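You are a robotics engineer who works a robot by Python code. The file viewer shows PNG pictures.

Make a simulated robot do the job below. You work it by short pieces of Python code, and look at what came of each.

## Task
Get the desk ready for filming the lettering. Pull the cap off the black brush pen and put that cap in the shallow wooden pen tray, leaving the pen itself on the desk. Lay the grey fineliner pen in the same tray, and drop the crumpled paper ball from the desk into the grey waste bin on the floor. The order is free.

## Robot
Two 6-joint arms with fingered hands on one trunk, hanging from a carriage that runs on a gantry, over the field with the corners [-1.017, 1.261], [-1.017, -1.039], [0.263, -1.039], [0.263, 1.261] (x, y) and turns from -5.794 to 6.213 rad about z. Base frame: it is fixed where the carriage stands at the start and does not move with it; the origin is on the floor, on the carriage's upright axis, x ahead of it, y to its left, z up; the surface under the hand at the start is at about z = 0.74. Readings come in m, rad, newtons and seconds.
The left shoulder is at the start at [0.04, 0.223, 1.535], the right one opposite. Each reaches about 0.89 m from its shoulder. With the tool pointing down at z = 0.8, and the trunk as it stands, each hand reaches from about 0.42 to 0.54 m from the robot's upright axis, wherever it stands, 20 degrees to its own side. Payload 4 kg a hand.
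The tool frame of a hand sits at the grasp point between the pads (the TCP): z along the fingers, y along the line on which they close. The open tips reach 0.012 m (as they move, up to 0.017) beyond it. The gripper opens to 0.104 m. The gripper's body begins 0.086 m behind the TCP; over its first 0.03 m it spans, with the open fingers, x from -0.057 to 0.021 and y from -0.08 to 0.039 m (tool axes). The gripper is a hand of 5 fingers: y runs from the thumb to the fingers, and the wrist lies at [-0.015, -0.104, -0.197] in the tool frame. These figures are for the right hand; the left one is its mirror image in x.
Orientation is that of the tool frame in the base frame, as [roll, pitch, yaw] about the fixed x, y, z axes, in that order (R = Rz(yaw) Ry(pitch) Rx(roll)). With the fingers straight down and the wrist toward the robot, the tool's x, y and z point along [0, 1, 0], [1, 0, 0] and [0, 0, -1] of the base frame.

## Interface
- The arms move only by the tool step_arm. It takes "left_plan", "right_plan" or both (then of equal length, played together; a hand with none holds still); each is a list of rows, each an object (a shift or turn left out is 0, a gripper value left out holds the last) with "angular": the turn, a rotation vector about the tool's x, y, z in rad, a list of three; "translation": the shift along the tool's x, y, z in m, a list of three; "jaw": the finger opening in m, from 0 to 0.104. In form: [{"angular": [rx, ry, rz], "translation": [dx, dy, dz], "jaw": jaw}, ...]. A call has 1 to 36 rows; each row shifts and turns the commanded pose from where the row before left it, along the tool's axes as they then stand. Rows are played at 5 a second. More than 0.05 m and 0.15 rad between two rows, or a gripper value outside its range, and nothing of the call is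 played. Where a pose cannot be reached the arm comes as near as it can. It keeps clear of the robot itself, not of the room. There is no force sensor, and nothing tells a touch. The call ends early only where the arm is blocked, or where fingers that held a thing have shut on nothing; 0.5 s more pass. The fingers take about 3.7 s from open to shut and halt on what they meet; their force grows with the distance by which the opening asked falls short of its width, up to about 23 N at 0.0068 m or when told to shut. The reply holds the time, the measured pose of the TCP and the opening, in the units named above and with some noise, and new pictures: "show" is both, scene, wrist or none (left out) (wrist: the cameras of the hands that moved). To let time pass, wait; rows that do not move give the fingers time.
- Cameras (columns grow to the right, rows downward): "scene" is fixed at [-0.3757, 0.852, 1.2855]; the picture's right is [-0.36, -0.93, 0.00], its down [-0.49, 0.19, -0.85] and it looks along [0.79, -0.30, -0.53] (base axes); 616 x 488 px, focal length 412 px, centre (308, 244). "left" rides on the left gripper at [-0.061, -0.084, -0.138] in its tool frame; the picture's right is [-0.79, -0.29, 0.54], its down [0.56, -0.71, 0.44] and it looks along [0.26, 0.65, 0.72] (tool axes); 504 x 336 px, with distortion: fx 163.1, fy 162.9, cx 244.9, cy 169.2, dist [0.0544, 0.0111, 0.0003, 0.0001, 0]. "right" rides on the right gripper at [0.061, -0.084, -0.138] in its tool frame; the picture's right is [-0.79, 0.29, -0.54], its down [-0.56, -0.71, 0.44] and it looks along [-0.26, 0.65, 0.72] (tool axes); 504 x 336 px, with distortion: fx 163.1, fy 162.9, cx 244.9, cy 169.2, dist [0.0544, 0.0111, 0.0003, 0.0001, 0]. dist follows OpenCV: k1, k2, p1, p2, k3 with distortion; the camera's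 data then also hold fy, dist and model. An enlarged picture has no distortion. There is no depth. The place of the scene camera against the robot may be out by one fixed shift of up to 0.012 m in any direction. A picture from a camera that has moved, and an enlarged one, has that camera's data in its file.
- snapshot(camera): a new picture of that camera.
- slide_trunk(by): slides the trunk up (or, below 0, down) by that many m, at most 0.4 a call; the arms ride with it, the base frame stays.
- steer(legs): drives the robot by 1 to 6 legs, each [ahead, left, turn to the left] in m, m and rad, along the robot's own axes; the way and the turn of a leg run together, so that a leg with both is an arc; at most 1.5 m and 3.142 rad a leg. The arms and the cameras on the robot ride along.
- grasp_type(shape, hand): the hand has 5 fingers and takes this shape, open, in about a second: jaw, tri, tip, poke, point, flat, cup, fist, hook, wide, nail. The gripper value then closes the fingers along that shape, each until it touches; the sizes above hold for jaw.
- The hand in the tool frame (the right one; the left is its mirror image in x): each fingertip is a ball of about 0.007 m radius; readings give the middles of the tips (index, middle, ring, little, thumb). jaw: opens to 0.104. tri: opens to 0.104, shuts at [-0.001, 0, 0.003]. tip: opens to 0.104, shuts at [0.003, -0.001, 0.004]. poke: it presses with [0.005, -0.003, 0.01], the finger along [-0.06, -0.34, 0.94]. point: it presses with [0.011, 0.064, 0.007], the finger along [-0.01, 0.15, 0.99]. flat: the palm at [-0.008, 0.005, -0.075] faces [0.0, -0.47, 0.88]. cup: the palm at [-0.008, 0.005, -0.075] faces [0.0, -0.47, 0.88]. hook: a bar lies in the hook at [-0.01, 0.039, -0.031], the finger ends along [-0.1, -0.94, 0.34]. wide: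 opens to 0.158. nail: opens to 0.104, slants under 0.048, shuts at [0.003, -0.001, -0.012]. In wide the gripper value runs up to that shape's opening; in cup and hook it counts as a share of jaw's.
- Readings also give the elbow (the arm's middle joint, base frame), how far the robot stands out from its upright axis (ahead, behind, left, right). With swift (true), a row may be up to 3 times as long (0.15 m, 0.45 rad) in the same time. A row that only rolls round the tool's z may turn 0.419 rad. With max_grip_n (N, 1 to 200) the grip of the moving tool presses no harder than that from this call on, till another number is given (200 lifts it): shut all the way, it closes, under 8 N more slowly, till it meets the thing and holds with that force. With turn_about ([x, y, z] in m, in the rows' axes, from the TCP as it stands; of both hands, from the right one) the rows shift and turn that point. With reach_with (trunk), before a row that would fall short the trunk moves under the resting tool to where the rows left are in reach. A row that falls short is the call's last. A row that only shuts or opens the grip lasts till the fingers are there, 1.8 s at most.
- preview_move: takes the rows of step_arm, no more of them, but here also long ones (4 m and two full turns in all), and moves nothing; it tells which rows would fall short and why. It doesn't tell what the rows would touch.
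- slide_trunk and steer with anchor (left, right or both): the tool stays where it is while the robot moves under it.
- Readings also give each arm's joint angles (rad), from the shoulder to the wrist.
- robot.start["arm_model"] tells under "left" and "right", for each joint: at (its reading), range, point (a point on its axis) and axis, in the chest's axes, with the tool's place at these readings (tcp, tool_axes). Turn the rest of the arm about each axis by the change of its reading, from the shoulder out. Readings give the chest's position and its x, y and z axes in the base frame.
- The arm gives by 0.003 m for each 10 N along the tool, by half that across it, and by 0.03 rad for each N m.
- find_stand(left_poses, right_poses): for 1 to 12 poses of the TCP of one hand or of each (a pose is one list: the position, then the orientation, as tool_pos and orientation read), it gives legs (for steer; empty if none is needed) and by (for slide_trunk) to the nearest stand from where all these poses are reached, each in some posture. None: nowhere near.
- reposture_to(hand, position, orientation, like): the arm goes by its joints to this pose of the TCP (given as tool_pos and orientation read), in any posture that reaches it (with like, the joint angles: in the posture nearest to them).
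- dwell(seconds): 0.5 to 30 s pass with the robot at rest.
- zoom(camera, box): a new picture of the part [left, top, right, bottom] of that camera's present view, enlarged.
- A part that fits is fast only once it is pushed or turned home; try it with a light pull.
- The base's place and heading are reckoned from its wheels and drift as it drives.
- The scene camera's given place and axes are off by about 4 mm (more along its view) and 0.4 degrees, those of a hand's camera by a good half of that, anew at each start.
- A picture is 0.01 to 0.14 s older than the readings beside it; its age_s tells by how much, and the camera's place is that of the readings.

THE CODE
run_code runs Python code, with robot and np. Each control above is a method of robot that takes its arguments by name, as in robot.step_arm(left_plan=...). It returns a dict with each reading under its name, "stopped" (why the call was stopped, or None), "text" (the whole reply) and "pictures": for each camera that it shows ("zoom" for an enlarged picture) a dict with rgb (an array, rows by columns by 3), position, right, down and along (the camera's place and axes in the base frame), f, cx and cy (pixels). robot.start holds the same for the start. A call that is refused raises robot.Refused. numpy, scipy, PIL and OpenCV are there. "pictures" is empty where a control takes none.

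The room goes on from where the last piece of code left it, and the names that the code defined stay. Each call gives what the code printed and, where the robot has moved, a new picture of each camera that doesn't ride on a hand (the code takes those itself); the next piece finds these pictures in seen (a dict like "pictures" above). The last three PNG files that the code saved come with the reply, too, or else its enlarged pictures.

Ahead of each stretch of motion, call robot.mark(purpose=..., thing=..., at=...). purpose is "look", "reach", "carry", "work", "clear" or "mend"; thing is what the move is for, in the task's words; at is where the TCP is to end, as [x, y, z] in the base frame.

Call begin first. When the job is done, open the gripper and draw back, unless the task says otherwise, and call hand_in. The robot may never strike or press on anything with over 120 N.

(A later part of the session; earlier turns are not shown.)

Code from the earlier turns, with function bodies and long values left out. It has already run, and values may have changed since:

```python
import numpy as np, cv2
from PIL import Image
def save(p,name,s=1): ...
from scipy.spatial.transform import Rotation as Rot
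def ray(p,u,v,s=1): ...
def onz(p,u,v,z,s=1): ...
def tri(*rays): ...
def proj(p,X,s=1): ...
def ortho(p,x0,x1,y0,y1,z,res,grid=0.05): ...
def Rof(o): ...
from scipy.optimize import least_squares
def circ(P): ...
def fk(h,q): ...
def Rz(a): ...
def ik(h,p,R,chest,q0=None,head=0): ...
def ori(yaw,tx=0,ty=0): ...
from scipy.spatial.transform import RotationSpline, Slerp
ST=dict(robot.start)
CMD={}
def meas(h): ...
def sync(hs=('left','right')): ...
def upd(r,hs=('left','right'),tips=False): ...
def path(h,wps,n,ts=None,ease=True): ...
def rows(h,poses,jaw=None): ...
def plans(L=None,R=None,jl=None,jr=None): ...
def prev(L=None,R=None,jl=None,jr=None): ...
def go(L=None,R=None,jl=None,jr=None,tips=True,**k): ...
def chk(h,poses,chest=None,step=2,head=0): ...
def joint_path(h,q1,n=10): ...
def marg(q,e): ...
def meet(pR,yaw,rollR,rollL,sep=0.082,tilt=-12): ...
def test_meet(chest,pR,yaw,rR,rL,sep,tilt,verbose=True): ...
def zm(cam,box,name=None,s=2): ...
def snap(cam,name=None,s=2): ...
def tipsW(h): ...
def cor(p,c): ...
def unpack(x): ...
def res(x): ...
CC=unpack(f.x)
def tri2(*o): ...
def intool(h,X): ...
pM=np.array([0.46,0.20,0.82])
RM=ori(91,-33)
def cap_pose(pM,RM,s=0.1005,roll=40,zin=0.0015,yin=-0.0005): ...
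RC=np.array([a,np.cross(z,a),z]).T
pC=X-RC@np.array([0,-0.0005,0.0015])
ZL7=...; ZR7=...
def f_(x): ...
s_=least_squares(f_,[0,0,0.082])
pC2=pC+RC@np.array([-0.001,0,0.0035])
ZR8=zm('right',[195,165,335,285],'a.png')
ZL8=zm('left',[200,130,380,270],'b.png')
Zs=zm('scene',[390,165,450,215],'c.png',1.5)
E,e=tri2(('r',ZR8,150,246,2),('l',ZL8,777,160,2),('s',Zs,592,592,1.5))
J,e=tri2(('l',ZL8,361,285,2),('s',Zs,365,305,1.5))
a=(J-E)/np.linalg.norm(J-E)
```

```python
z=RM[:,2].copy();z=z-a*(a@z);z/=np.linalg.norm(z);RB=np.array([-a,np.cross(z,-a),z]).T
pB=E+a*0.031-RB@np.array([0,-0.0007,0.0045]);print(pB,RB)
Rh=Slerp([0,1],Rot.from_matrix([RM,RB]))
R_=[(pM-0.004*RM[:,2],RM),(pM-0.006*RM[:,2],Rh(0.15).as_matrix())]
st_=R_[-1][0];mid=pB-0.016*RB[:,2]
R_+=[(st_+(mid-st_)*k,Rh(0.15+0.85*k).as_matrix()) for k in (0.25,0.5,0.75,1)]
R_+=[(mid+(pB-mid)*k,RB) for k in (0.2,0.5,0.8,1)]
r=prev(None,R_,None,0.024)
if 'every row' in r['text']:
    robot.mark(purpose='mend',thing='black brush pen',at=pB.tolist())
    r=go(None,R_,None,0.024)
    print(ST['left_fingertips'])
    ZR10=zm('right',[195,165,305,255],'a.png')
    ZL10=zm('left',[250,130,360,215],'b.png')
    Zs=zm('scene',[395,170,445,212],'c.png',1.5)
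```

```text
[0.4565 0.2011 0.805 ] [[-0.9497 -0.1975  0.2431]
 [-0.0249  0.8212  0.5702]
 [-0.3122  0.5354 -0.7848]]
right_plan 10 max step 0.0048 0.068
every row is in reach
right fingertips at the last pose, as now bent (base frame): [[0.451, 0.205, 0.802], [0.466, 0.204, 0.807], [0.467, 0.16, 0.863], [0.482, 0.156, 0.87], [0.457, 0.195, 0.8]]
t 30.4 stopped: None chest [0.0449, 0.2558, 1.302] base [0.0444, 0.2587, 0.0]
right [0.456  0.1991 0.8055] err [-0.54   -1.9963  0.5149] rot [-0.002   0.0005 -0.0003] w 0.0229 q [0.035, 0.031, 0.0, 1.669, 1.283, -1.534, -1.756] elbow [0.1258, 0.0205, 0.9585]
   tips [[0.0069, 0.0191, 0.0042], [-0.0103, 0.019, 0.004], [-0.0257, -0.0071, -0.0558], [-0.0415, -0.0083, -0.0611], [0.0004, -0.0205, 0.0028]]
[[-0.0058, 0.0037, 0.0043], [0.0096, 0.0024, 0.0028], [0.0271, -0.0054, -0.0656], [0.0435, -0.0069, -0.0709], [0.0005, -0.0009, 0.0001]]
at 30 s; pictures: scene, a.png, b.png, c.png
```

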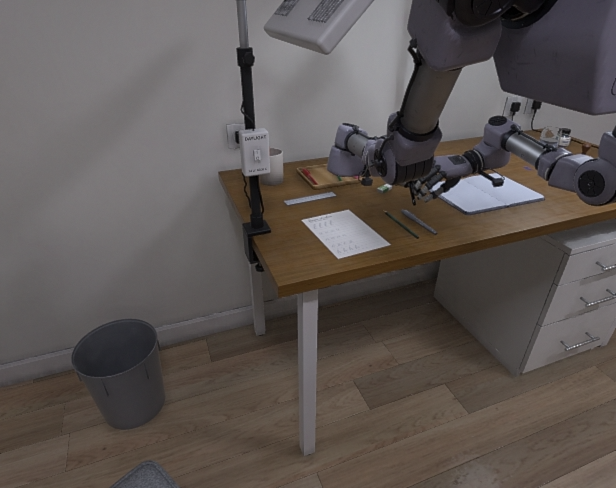

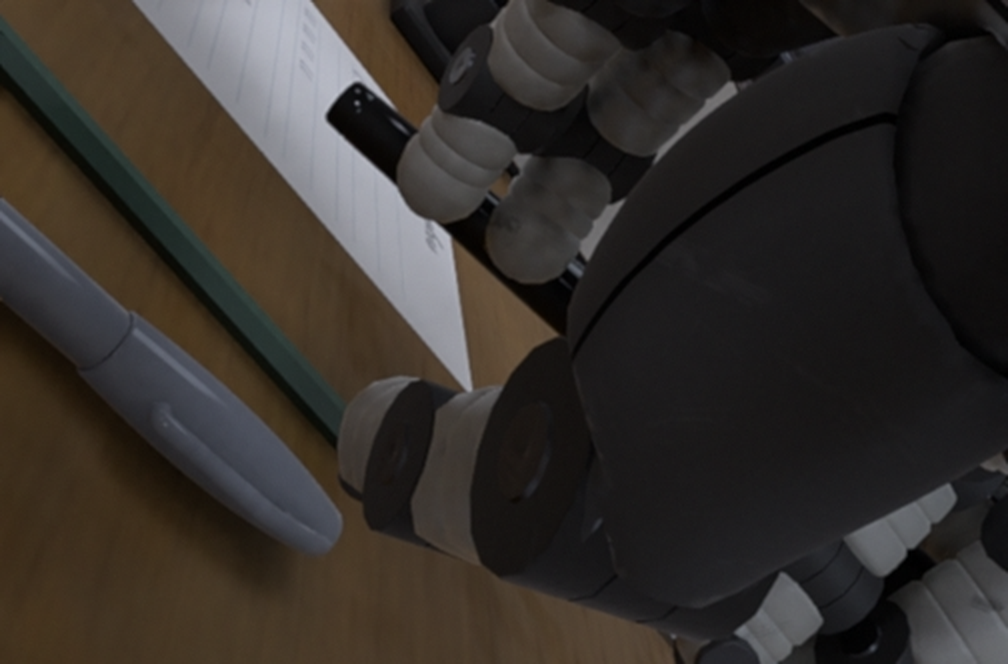

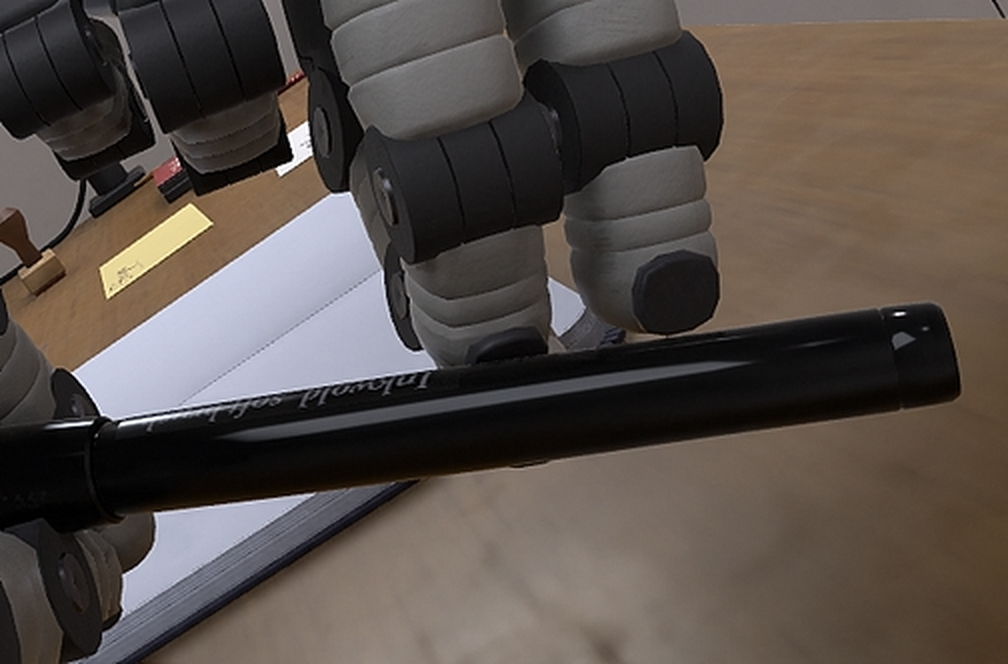

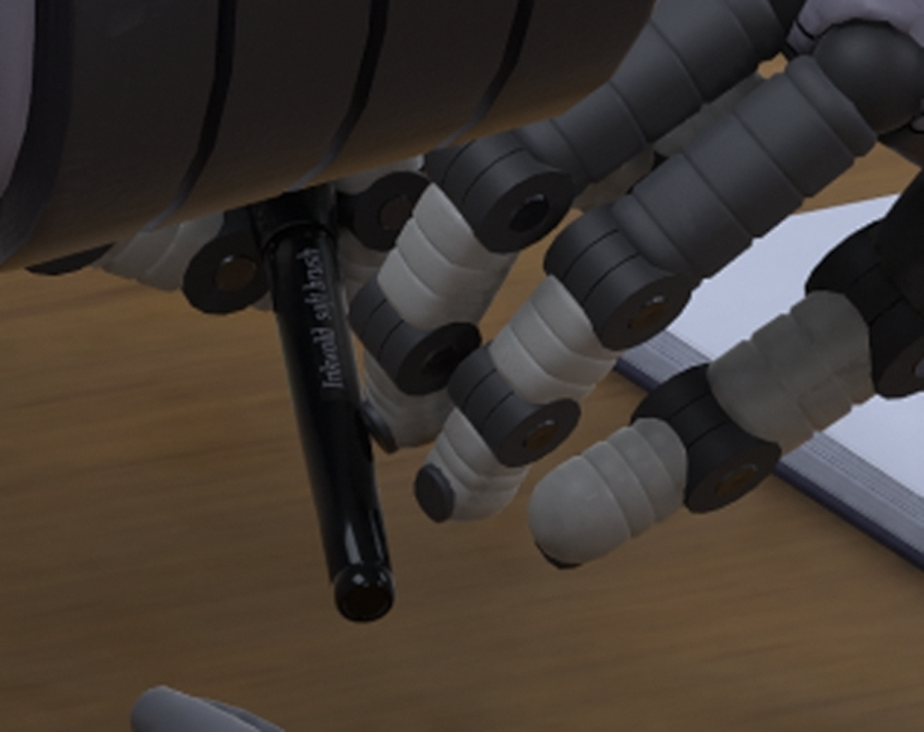

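```python
E,e=tri2(('r',ZR10,343,101,2),('l',ZL10,950,353,2),('s',Zs,365,600,1.5));print(E,e)
J,e=tri2(('l',ZL10,108,470,2),('s',Zs,299,248,1.5));print(J,e,np.linalg.norm(J-E))
a=(J-E)/np.linalg.norm(J-E);print(a)
for s in (0,0.034,0.045,0.081,0.1,0.11,0.1376): print(s,intool('left',E+a*s),intool('right',E+a*s))
print(proj(cor(Zs,CC['s']),tipsW('right'),1.5)[[0,1,4]]);print(proj(cor(ZL10,CC['l']),tipsW('right'),2)[[0,1,4]])
def bright(p,name,s=2):
    q=dict(p);q['rgb']=((p['rgb']/255.)**0.6*255).astype(np.uint8);save(q,name,s)
ZL9=zm('left',[210,160,280,225]);bright(ZL9,'b.png')
ZR9=zm('right',[255,215,325,275]);bright(ZR9,'a.png')
```

```text
[0.4366 0.2433 0.7978] [0.0007, 0.0008, 0.0004]
[0.5084 0.2114 0.821 ] [0.0001, 0.0001] 0.08192516720987666
[ 0.8761 -0.3898  0.2839]
0 [-0.092  -0.0382 -0.0162] [0.0197 0.0361 0.0265]
0.034 [-0.0611 -0.0239 -0.0174] [-0.0112  0.0245  0.0186]
0.045 [-0.0512 -0.0193 -0.0178] [-0.0212  0.0207  0.0161]
0.081 [-0.0185 -0.0042 -0.0191] [-0.054   0.0084  0.0077]
0.1 [-0.0013  0.0038 -0.0198] [-0.0713  0.0019  0.0033]
0.11 [ 0.0078  0.008  -0.0202] [-0.0804 -0.0015  0.001 ]
0.1376 [ 0.0328  0.0196 -0.0212] [-0.1056 -0.0109 -0.0054]
[[483.9119 473.121 ]
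 [426.3057 398.1263]
 [596.341  510.1963]]
[[644.8665 246.4397]
 [484.0538 293.3286]
 [523.0097 374.6435]]
at 30 s; pictures: b.png, a.png
```

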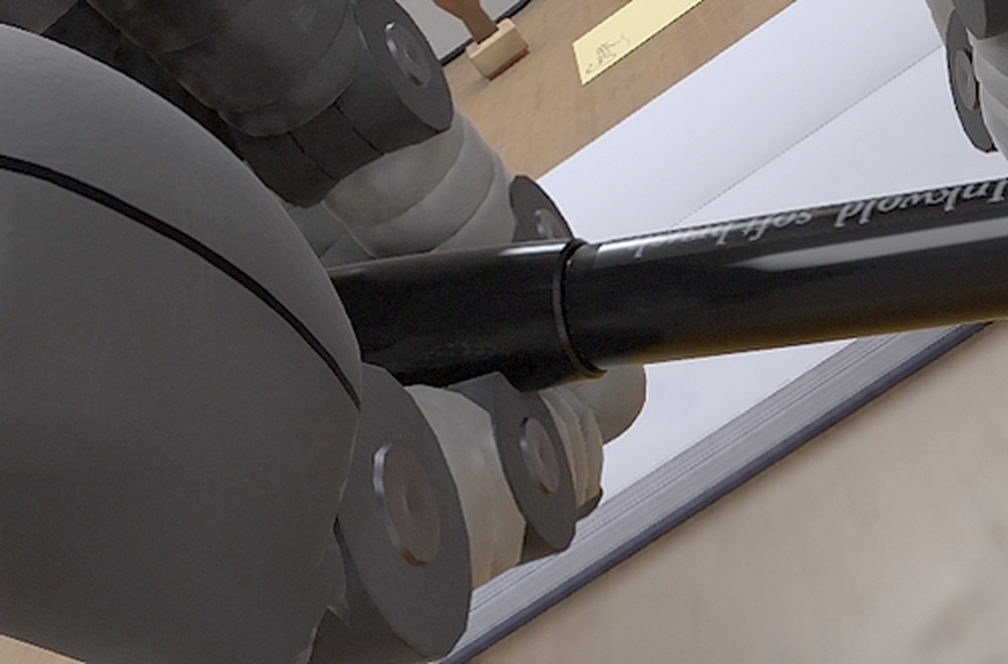

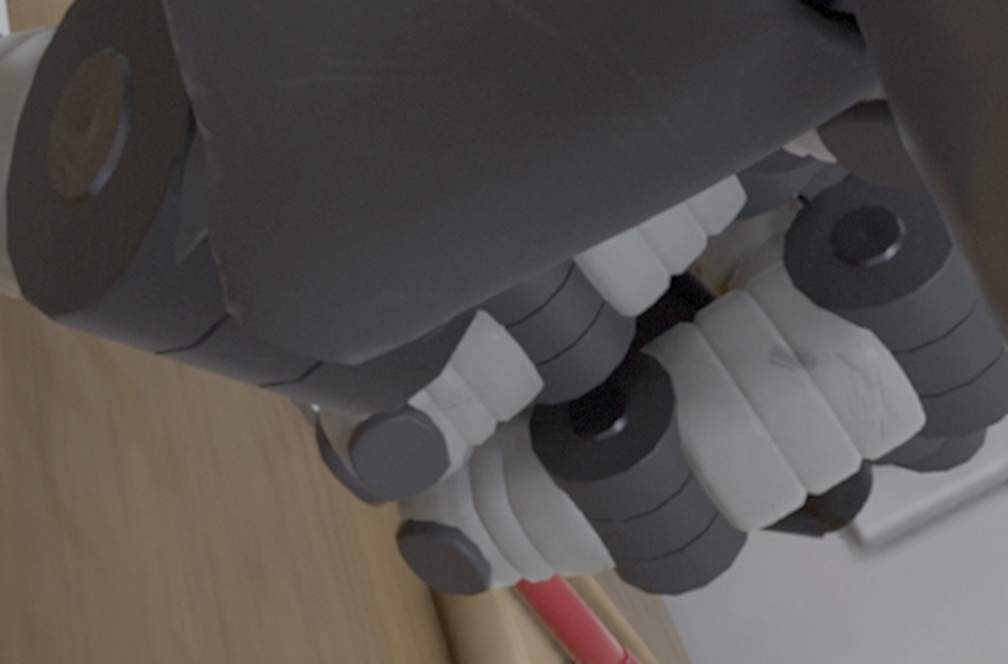

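```python
def rpose(E,a,s0,zin,zref,yin=-0.0007):
    z=zref-a*(a@zref);z/=np.linalg.norm(z);R=np.array([-a,np.cross(z,-a),z]).T
    return E+a*s0-R@np.array([0,yin,zin]),R
pB2,RB2=rpose(E,a,0.031,0.021,RB[:,2]);print(pB2,RB2)
R_=path('right',[(pB-0.004*RB[:,2]+0.002*RB[:,1],RB),(pB2,RB2)],8,ts=[0,0.22,1])
tp=np.array(ST['right_fingertips'])[[0,1,4]]
for p,R in R_: print(np.linalg.norm(np.cross(p+tp@R.T-E,a),axis=1))
r=prev(None,R_+[rpose(E,a,0.031,0.004,RB[:,2])])
if 'every row' in r['text']:
    robot.mark(purpose='mend',thing='black brush pen',at=pB2.tolist())
    r=go(None,R_)
    print(ST['left_fingertips'])
    ZR10=zm('right',[195,165,305,255],'a.png')
    ZL10=zm('left',[250,140,360,225],'b.png')
    Zs=zm('scene',[390,170,440,212],'c.png',1.5)
```

```text
[0.4542 0.2214 0.8225] [[-0.8761  0.1481  0.4589]
 [ 0.3898  0.7777  0.4932]
 [-0.2839  0.6109 -0.7391]]
[0.0199 0.0144 0.0466]
[0.0213 0.0162 0.0462]
[0.0217 0.0179 0.0455]
[0.0213 0.0191 0.0433]
[0.0211 0.0204 0.0394]
[0.0221 0.0222 0.0345]
[0.0241 0.0243 0.03  ]
[0.026  0.026  0.0269]
right_plan 9 max step 0.017 0.089
every row is in reach
right fingertips at the last pose, as now bent (base frame): [[0.46, 0.249, 0.816], [0.475, 0.242, 0.821], [0.458, 0.187, 0.854], [0.469, 0.175, 0.862], [0.46, 0.215, 0.795]]
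t 32.5 stopped: None chest [0.0449, 0.2559, 1.302] base [0.0445, 0.2587, 0.0]
right [0.4535 0.2202 0.8225] err [-0.7076 -1.2449 -0.0143] rot [-0.0027 -0.0034 -0.0023] w 0.023 q [-0.206, -0.08, 0.0, 1.904, 1.185, -1.159, -1.625] elbow [0.0447, 0.0634, 0.958]
   tips [[0.0069, 0.0191, 0.0042], [-0.0103, 0.019, 0.004], [-0.0257, -0.0071, -0.0558], [-0.0415, -0.0083, -0.0611], [0.0004, -0.0205, 0.0028]]
[[-0.0058, 0.0037, 0.0043], [0.0096, 0.0024, 0.0028], [0.0271, -0.0054, -0.0656], [0.0435, -0.0069, -0.0709], [0.0005, -0.0009, 0.0001]]
at 33 s; pictures: scene, a.png, b.png, c.png
```

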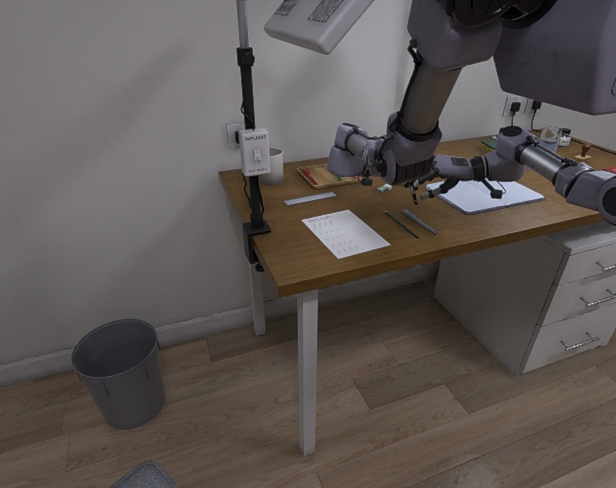

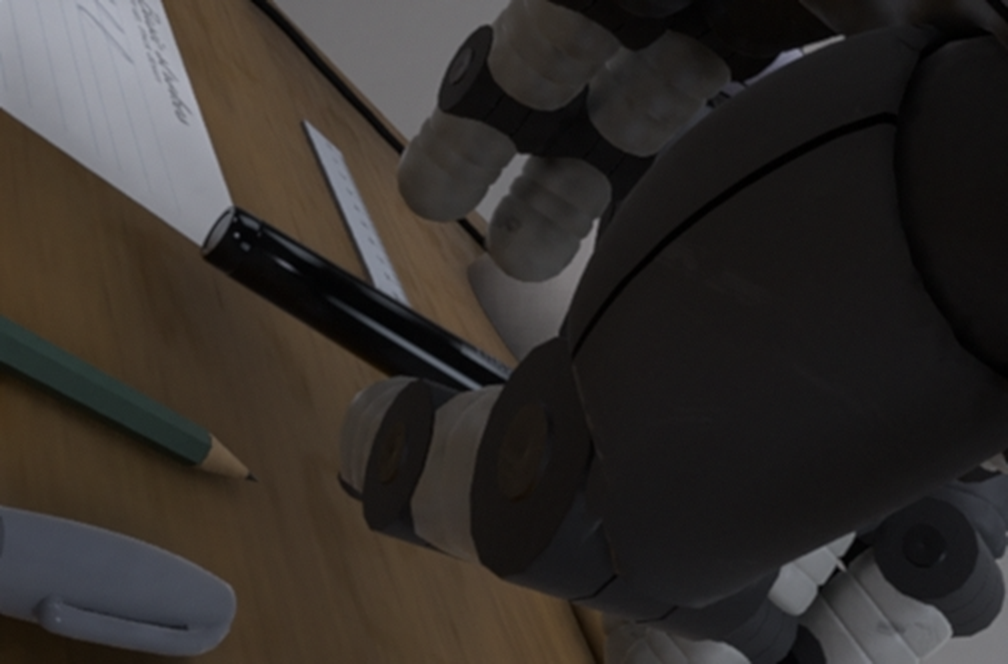

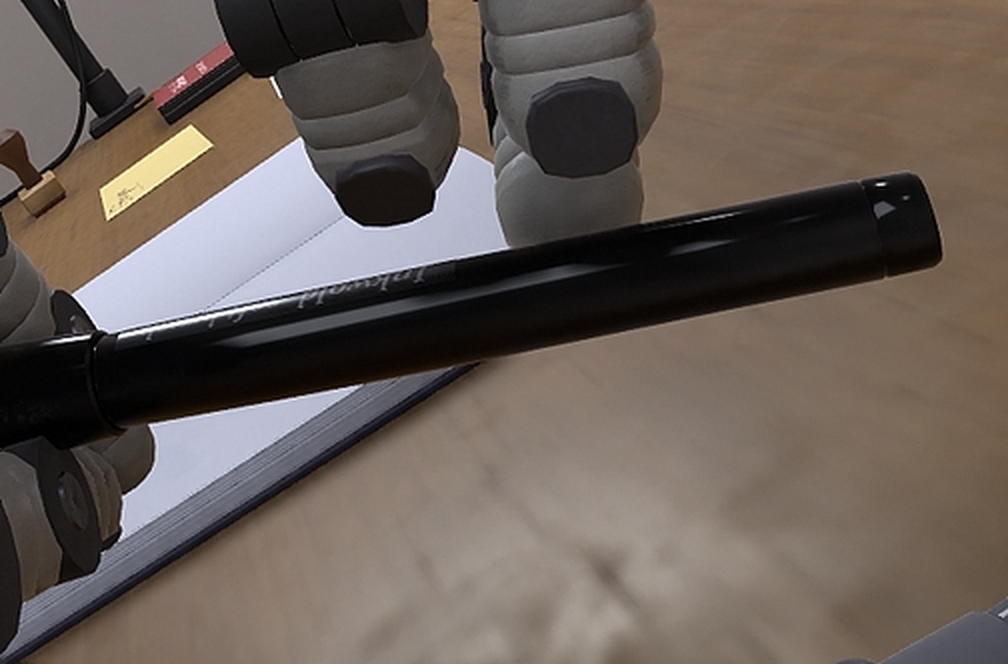

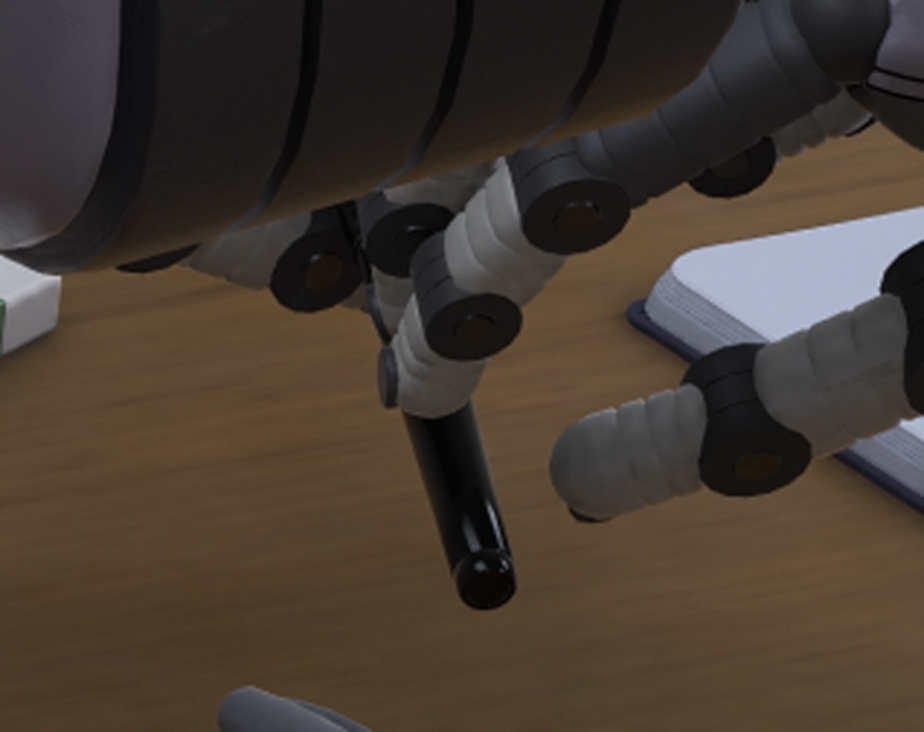

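```python
E,e=tri2(('r',ZR10,218,231,2),('l',ZL10,928,216,2),('s',Zs,486,586,1.5));print(E,e,intool('right',E))
I_,e=tri2(('r',ZR10,441,178,2),('l',ZL10,575,103,2),('s',Zs,435,376,1.5));print('index',e,intool('right',I_))
M_,e=tri2(('r',ZR10,532,240,2),('l',ZL10,380,148,2));print('middle',e,intool('right',M_))
T_,e=tri2(('r',ZR10,388,438,2),('s',Zs,596,466,1.5));print('thumb',e,intool('right',T_))
def f_(x):
    a=np.array([1,x[0],x[1]]);a/=np.linalg.norm(a)
    o1,d1=ray(cor(ZL10,CC['l']),108,385,2);o2,d2=ray(cor(ZR10,CC['r']),450,372,2)
    n=np.cross(a,d2);n/=np.linalg.norm(n)
    return np.r_[np.cross(E+a*0.081-o1,d1),n@(E-o2)]
s_=least_squares(f_,[-0.4,0.3]);a=np.array([1,*s_.x[:2]]);a/=np.linalg.norm(a);print(a,s_.fun)
for s in (0,0.024,0.041,0.081): print(s,intool('left',E+a*s),intool('right',E+a*s))
```

```text
[0.4345 0.2391 0.8009] [0.0003, 0.0002, 0.0003] [ 0.0302 -0.0012  0.0165]
index [0.0011, 0.0009, 0.0009] [0.0061 0.0188 0.006 ]
middle [0.0005, 0.0005] [-0.0117  0.0203  0.0071]
thumb [0.0, 0.0] [ 0.0001 -0.0191  0.005 ]
[ 0.907  -0.3283  0.2638] [ 0.0002  0.0001 -0.0002 -0.0003]
0 [-0.0937 -0.0329 -0.0156] [ 0.0302 -0.0012  0.0165]
0.024 [-0.0714 -0.0243 -0.0171] [ 0.0063 -0.0003  0.018 ]
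0.041 [-0.0555 -0.0181 -0.0181] [-0.0107  0.0004  0.0191]
0.081 [-0.0183 -0.0037 -0.0206] [-0.0506  0.0019  0.0216]
at 33 s; pictures: none, as the robot has not moved
```

```python
_,RB3=rpose(E,a,0.031,0.005,RB2[:,2]);pB3=pB2+0.0125*RB2[:,2]
robot.mark(purpose='mend',thing='black brush pen',at=pB3.tolist())
R_=path('right',[(pB3,RB3)],4)
r=go(None,R_+[R_[-1]]*2,None,[None]*5+[0.0],max_grip_n=6)
print(ST['left_fingertips'])
ZR10=zm('right',[195,165,305,255],'a.png')
ZL10=zm('left',[250,140,360,225],'b.png')
Zs=zm('scene',[390,170,440,212],'c.png',1.5)
```

```text
t 35.2 stopped: None chest [0.0448, 0.2559, 1.302] base [0.0444, 0.2587, 0.0]
right [0.4603 0.2275 0.8133] err [ 0.3564 -0.1094  0.024 ] rot [ 0.0028 -0.0053  0.0009] w 0.0054 q [-0.145, -0.08, 0.0, 1.831, 1.187, -1.222, -1.632] elbow [0.0669, 0.0611, 0.9616]
   tips [[0.0057, 0.0103, 0.0039], [-0.0096, 0.0095, 0.0038], [-0.0258, -0.007, -0.0588], [-0.0424, -0.009, -0.0646], [0.0, -0.0108, 0.0035]]
[[-0.0059, 0.0051, 0.0043], [0.0096, 0.0024, 0.0028], [0.0271, -0.0054, -0.0656], [0.0435, -0.0069, -0.0709], [0.0005, -0.0009, 0.0001]]
at 35 s; pictures: scene, a.png, b.png, c.png
```

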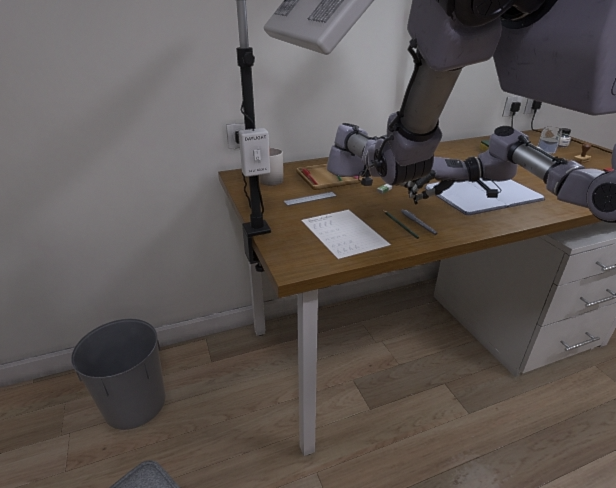

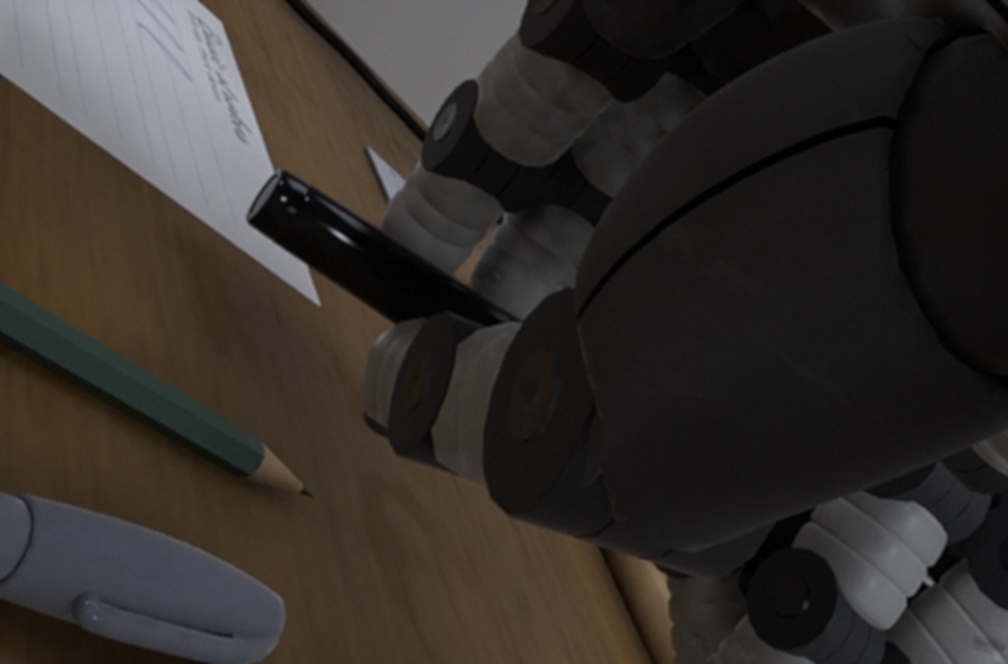

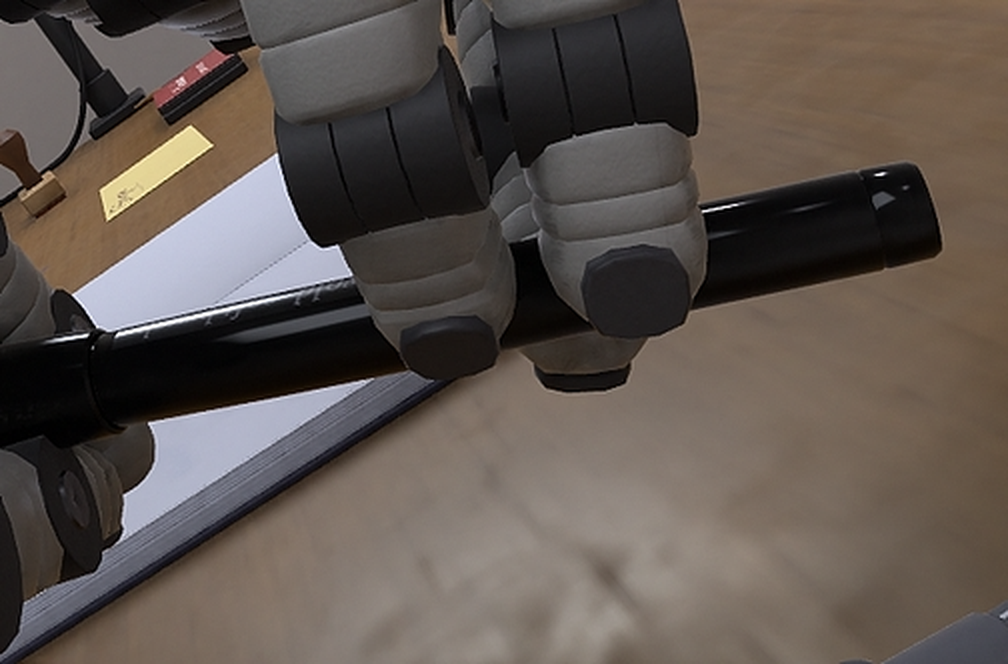

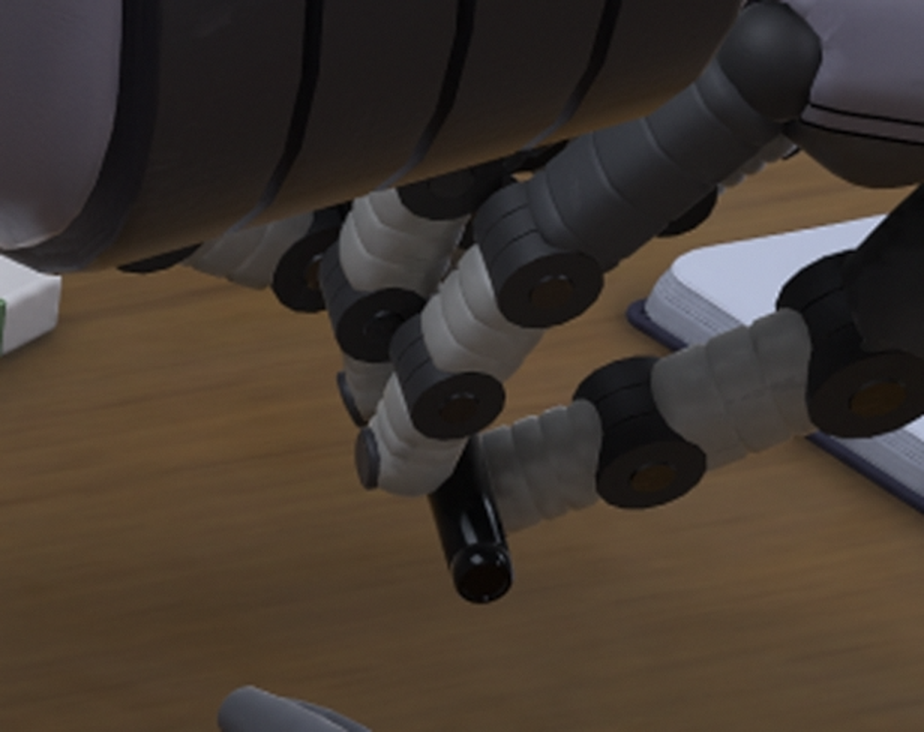

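```python
robot.mark(purpose='mend',thing='cap of the black brush pen',at=[0.52,0.22,0.835])
r=go(None,[CMD['right']],None,0.0,max_grip_n=11)
t=np.array(ST['right_fingertips'])
if t[0,1]-t[4,1]>0.017:
    r=go([CMD['left']],None,0.028)
print(ST['right_fingertips'])
ZR10=zm('right',[195,165,335,285],'a.png')
ZL10=zm('left',[215,140,360,240],'b.png')
Zs=zm('scene',[390,170,440,212],'c.png',1.5)
```

```text
t 35.9 stopped: None chest [0.0448, 0.2559, 1.302] base [0.0444, 0.2587, 0.0]
right [0.4603 0.2275 0.8133] err [ 0.3564 -0.1094  0.024 ] rot [ 0.0028 -0.0053  0.0009] w 0.0054 q [-0.145, -0.08, 0.0, 1.831, 1.187, -1.222, -1.632] elbow [0.0669, 0.0611, 0.9616]
   tips [[0.0061, 0.009, 0.0047], [-0.0096, 0.0091, 0.0039], [-0.0271, -0.0056, -0.0656], [-0.0425, -0.008, -0.0699], [0.0, -0.0108, 0.0035]]
t 37.5 stopped: None chest [0.0448, 0.2559, 1.302] base [0.0444, 0.2587, 0.0]
left [0.5242 0.1946 0.8085] err [ 1.8526  1.3641 -0.8696] rot [-0.002   0.0021  0.0001] w 0.0269 q [0.457, -0.182, 0.0, 1.019, 1.182, -1.559, -1.639] elbow [0.2592, 0.4167, 1.0103]
   tips [[-0.007, 0.0209, 0.0036], [0.0107, 0.0207, 0.0036], [0.0266, -0.007, -0.0561], [0.0417, -0.0096, -0.0624], [-0.0005, -0.0218, 0.0034]]
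[[0.0061, 0.009, 0.0047], [-0.0096, 0.0091, 0.0039], [-0.0273, -0.004, -0.0648], [-0.0425, -0.008, -0.0699], [0.0, -0.0108, 0.0035]]
at 38 s; pictures: scene, a.png, b.png, c.png
```

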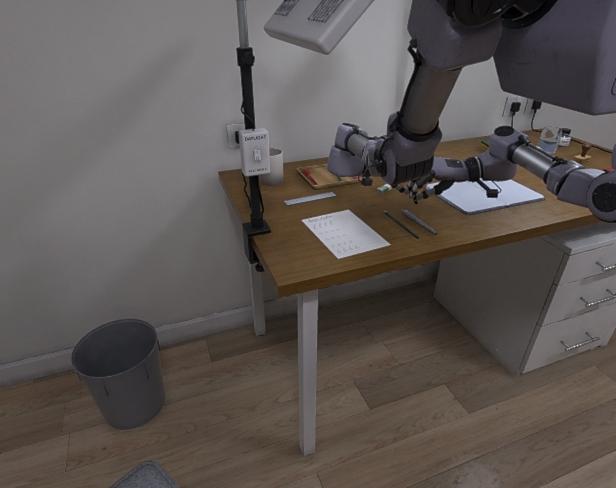

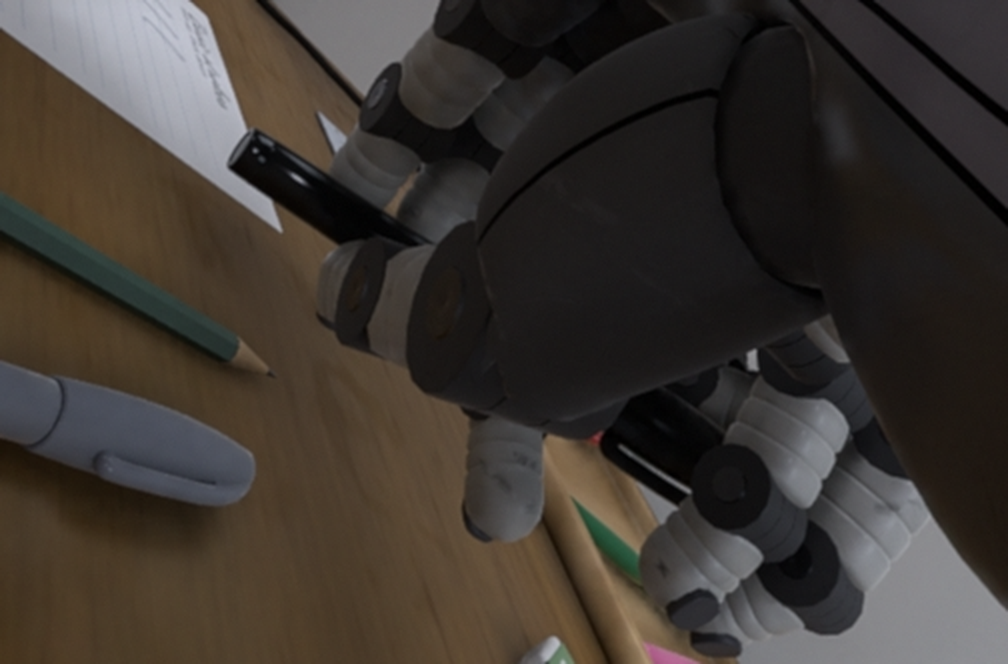

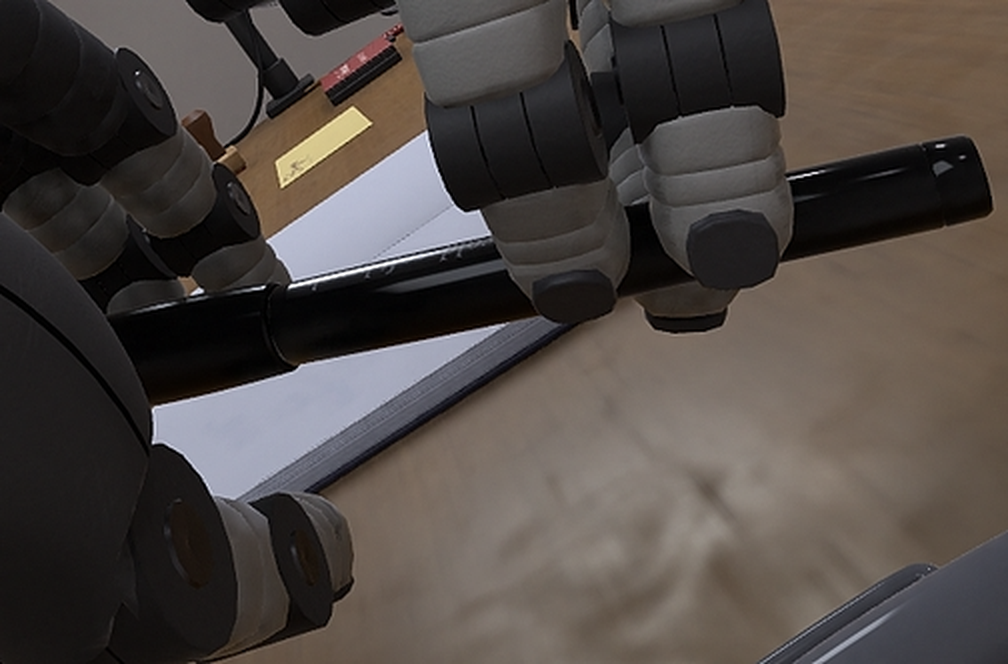

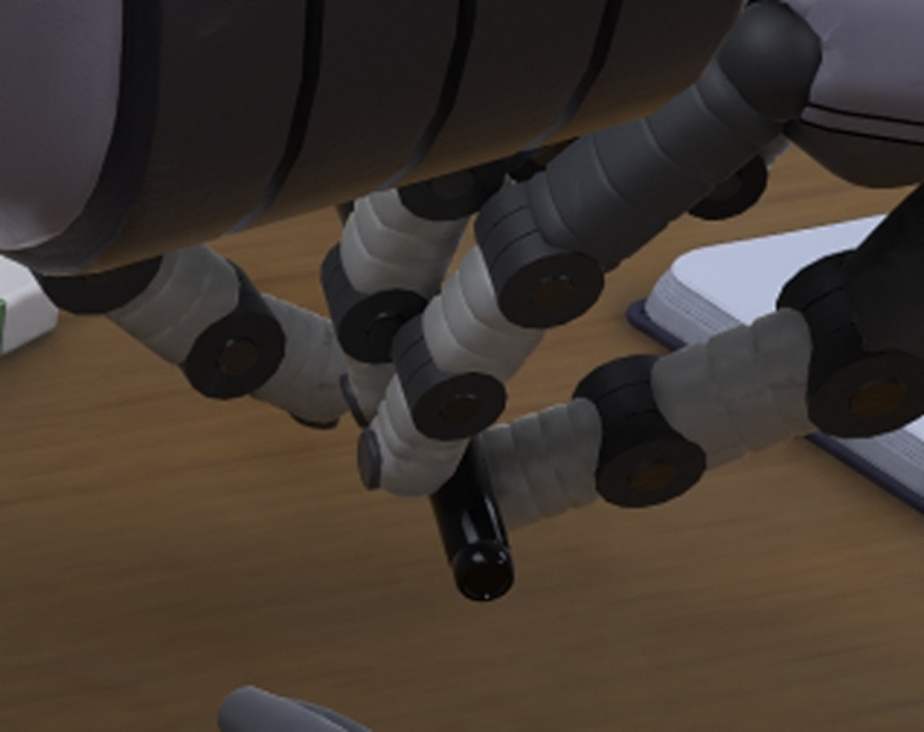

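```python
E,e=tri2(('r',ZR10,240,148,2),('l',ZL10,980,174,2),('s',Zs,485,577,1.5));print(E,e,intool('right',E))
def axis_fit(E,jr,lines,x0=(0,0),sj=0.081):
    def f_(x):
        a=np.array([1,x[0],x[1]]);a/=np.linalg.norm(a);o=[]
        for s,(n,p,u,v,sc) in jr:
            o1,d1=ray(cor(p,CC[n]),u,v,sc);o+=list(np.cross(E+a*s-o1,d1))
        for n,p,u,v,sc in lines:
            o2,d2=ray(cor(p,CC[n]),u,v,sc);m=np.cross(a,d2);o.append(m@(E-o2)/np.linalg.norm(m))
        return o
    s_=least_squares(f_,x0);a=np.array([1,*s_.x[:2]]);print('res',np.abs(s_.fun).max());return a/np.linalg.norm(a)
a=axis_fit(E,[(0.081,('l',ZL10,286,324,2))],[('r',ZR10,675,432,2)],(-0.4,0.3))
pc,Rc=CMD['right'];Et=Rc.T@(E-pc);ax=Rc.T@a;print(Et,ax)
X=E+a*0.099;print(intool('left',X))
aN=RC[:,0]
w=np.cross(a,aN);Q=Rot.from_rotvec(w/np.linalg.norm(w)*np.arcsin(np.linalg.norm(w))).as_matrix()
RB4=Q@Rc
Xn=X-RC[:,1]*(RC[:,1]@(X-pC2)+0.0005)
pB4=Xn-RB4@(Et+ax*0.099)
pC3=Xn-RC@np.array([0,-0.0005,0.006])
print(pB4,RB4,pC3)
n=8
us=[0.35*u+0.65*(3*u*u-2*u**3) for u in np.arange(1,n+1)/n]
sl=Slerp([0,1],Rot.from_matrix([Rc,RB4]))
R_=[(X+(Xn-X)*min(1,2*u)-sl(min(u,1)).as_matrix()@(Et+ax*0.099),sl(min(u,1)).as_matrix()) for u in us]
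L_=[(pC2+(pC3-pC2)*u**1.6,RC) for u in us]
r=prev(L_,R_)
if 'every row' in r['text']:
    robot.mark(purpose='mend',thing='cap of the black brush pen',at=pC3.tolist())
    r=go(L_,R_)
    ZR10=zm('right',[195,165,335,285],'a.png')
    ZL10=zm('left',[215,125,360,240],'b.png')
    Zs=zm('scene',[385,165,440,208],'c.png',1.5)
```

```text
[0.4345 0.2398 0.8027] [0.0008, 0.0004, 0.0005] [0.0302 0.0005 0.0038]
res 0.0010660751279646108
[0.0298 0.0004 0.0039] [-0.9999 -0.0134  0.0011]
[-0.0015  0.0036 -0.0223]
[0.4554 0.2126 0.8308] [[-0.9958  0.0776  0.0479]
 [ 0.0909  0.7974  0.5965]
 [ 0.0081  0.5984 -0.8011]] [0.5248 0.2115 0.8314]
left_plan 8 max step 0.0056 0.0
right_plan 8 max step 0.0042 0.061
every row is in reach
left fingertips at the last pose, as now bent (base frame): [[0.517, 0.193, 0.842], [0.534, 0.192, 0.842], [0.556, 0.25, 0.869], [0.573, 0.253, 0.873], [0.527, 0.226, 0.815]]
right fingertips at the last pose, as now bent (base frame): [[0.45, 0.222, 0.833], [0.466, 0.221, 0.833], [0.478, 0.167, 0.879], [0.494, 0.16, 0.881], [0.454, 0.205, 0.821]]
t 39.6 stopped: None chest [0.0449, 0.2559, 1.302] base [0.0445, 0.2587, 0.0]
left [0.5247 0.2115 0.8308] err [-0.1147  0.024  -0.5632] rot [-0.002   0.0021  0.0001] w 0.0281 q [0.428, -0.155, 0.0, 1.147, 1.203, -1.611, -1.555] elbow [0.2526, 0.4265, 1.0063]
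   tips [[-0.007, 0.0209, 0.0036], [0.0107, 0.0207, 0.0036], [0.0264, -0.0068, -0.0549], [0.0417, -0.0096, -0.0624], [-0.0005, -0.0218, 0.0034]]
right [0.4551 0.2124 0.8298] err [-0.2679 -0.2234 -0.9785] rot [-0.0042 -0.0028  0.0014] w 0.0053 q [0.052, 0.012, 0.0, 1.702, 1.286, -1.538, -1.365] elbow [0.1327, 0.0297, 0.956]
   tips [[0.0061, 0.009, 0.0047], [-0.0096, 0.0091, 0.0039], [-0.0273, -0.004, -0.0648], [-0.0425, -0.008, -0.0699], [0.0, -0.0108, 0.0035]]
at 40 s; pictures: scene, a.png, b.png, c.png
```

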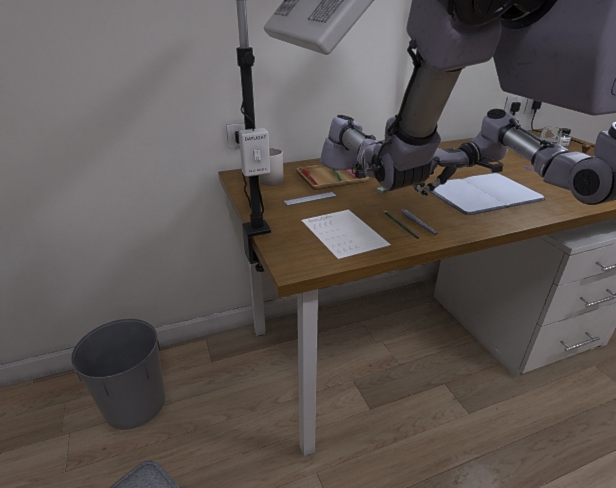

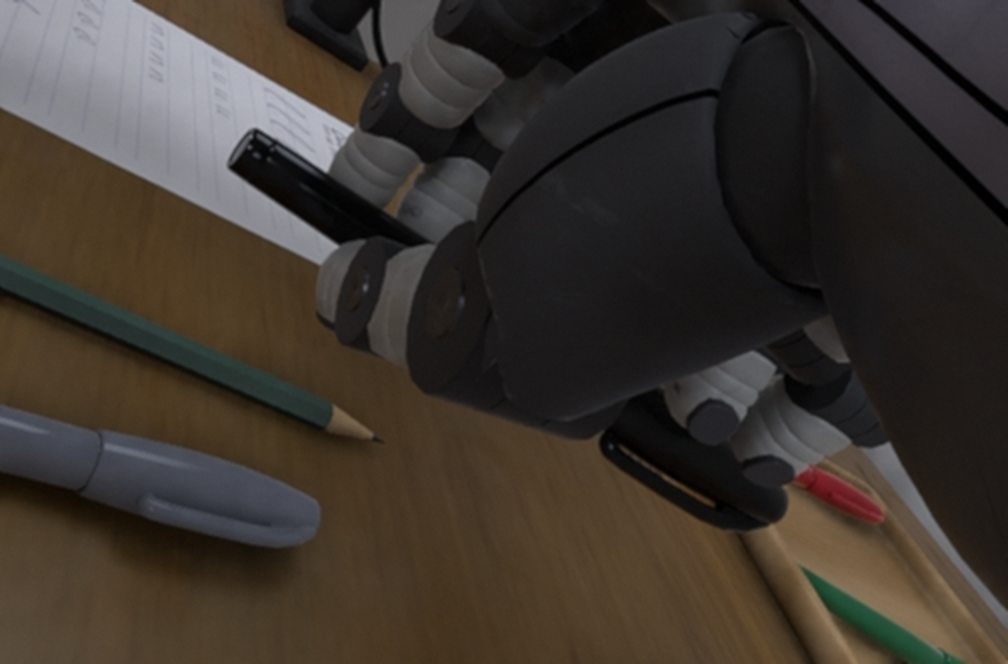

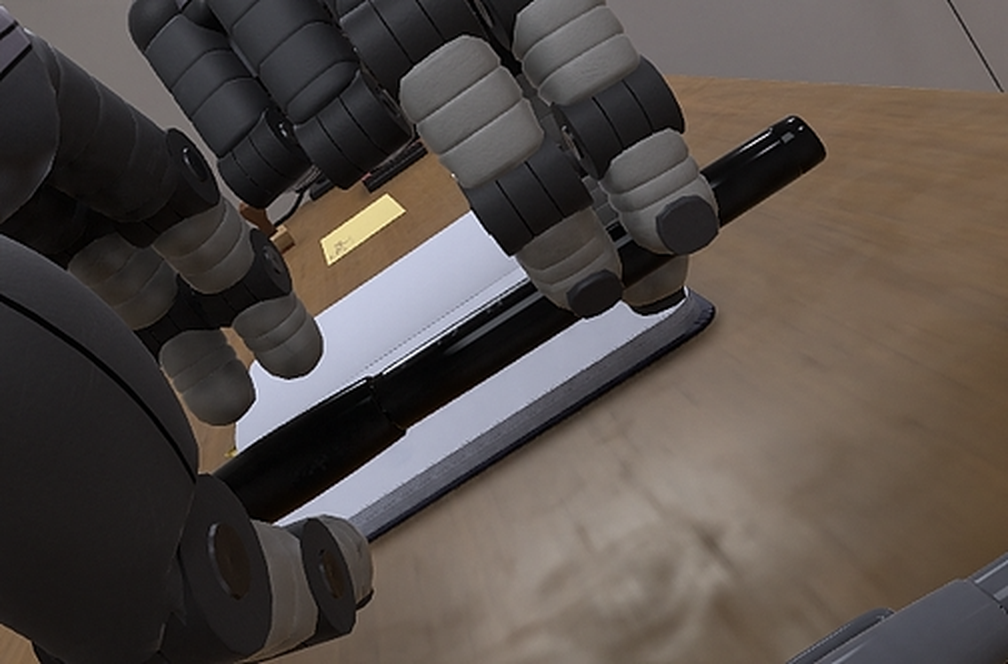

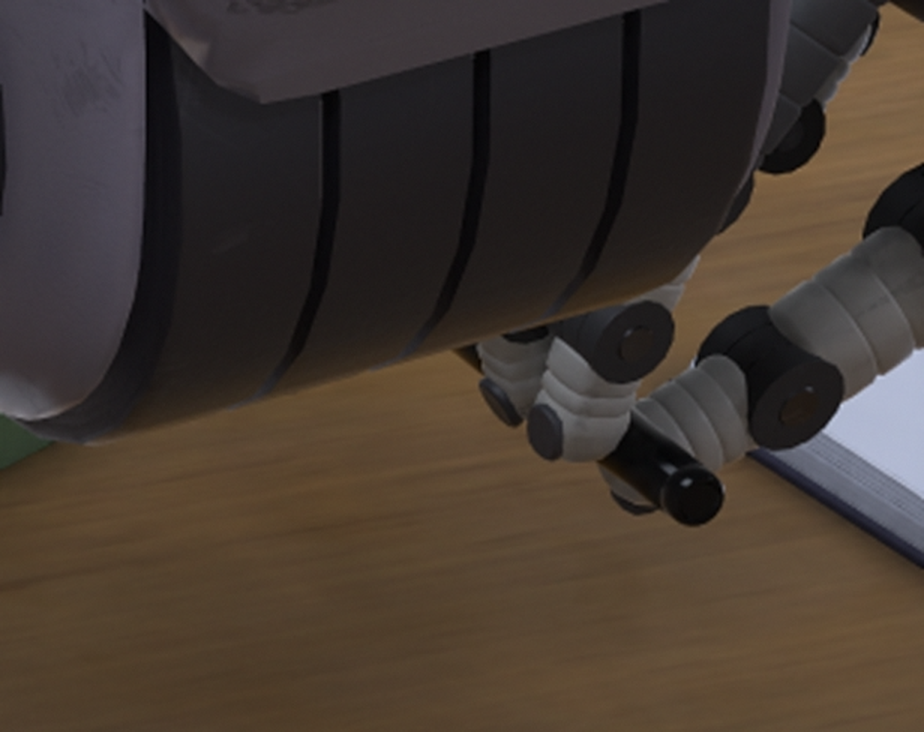

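```python
E,e=tri2(('r',ZR10,240,148,2),('l',ZL10,813,135,2));print(E,e,intool('right',E))
a=axis_fit(E,[(0.081,('l',ZL10,388,402,2)),(0.1376,('r',ZR10,775,508,2))],[])
for s in (0.081,0.093,0.11): print(s,intool('left',E+a*s))
I_,e=tri2(('r',ZR10,703,403,2),('l',ZL10,289,343,2));print('index',e,intool('left',I_))
M_,e=tri2(('r',ZR10,768,452,2),('l',ZL10,221,391,2));print('middle',e,intool('left',M_))
ZR9=zm('right',[270,215,330,270]);bright(ZR9,'a.png')
print(proj(cor(ZR9,CC['r']),[I_,M_,E+a*0.093,E+a*0.11,E+a*0.1376],2))
```

```text
[0.4248 0.2182 0.8277] [0.0004, 0.0004] [0.0307 0.0011 0.0037]
res 0.00032358844042794724
0.081 [-0.019   0.      0.0071]
0.093 [-0.007   0.0001  0.0073]
0.11 [0.01   0.0003 0.0075]
index [0.0004, 0.0004] [-0.0073  0.0212  0.0047]
middle [0.0004, 0.0004] [0.0102 0.0213 0.0055]
[[514.9117 267.1144]
 [656.6259 373.4186]
 [337.4692 274.9808]
 [468.4452 362.8832]
 [669.6136 497.8942]]
at 40 s; pictures: a.png
```

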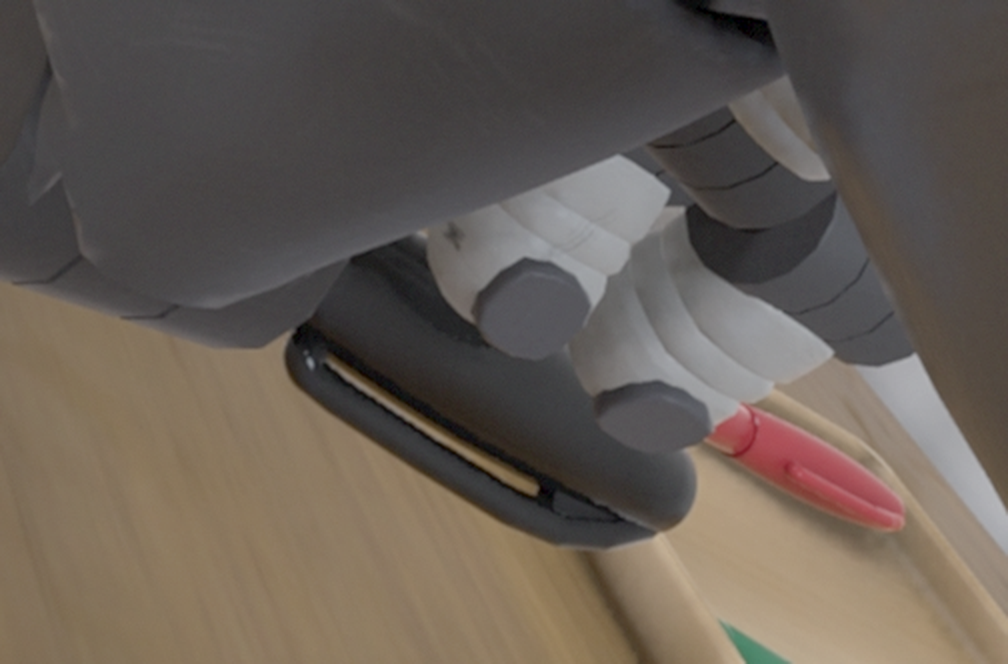

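```python
pC4=pC3+0.0017*RC[:,2]+0.0003*RC[:,1]
robot.mark(purpose='mend',thing='cap of the black brush pen',at=pC4.tolist())
r=go([(pC4,RC)]*3,None,[None,None,0.0],max_grip_n=6)
print(ST['right_fingertips'])
ZR10=zm('right',[195,165,335,285],'a.png')
ZL10=zm('left',[215,125,360,240],'b.png')
```

```text
t 41.6 stopped: None chest [0.0448, 0.2559, 1.302] base [0.0444, 0.2587, 0.0]
left [0.5243 0.2106 0.8314] err [-0.3626  0.436   1.1484] rot [-0.002   0.0021  0.0001] w 0.0061 q [0.428, -0.157, 0.0, 1.143, 1.201, -1.609, -1.557] elbow [0.2526, 0.4265, 1.0063]
   tips [[-0.0059, 0.0088, 0.0052], [0.01, 0.0091, 0.0029], [0.0256, -0.0077, -0.0607], [0.0424, -0.0089, -0.0664], [0.0001, -0.0133, 0.0028]]
[[0.0061, 0.009, 0.0047], [-0.0096, 0.0091, 0.0039], [-0.0273, -0.004, -0.0648], [-0.0425, -0.008, -0.0699], [0.0, -0.0108, 0.0035]]
at 42 s; pictures: scene, a.png, b.png
```

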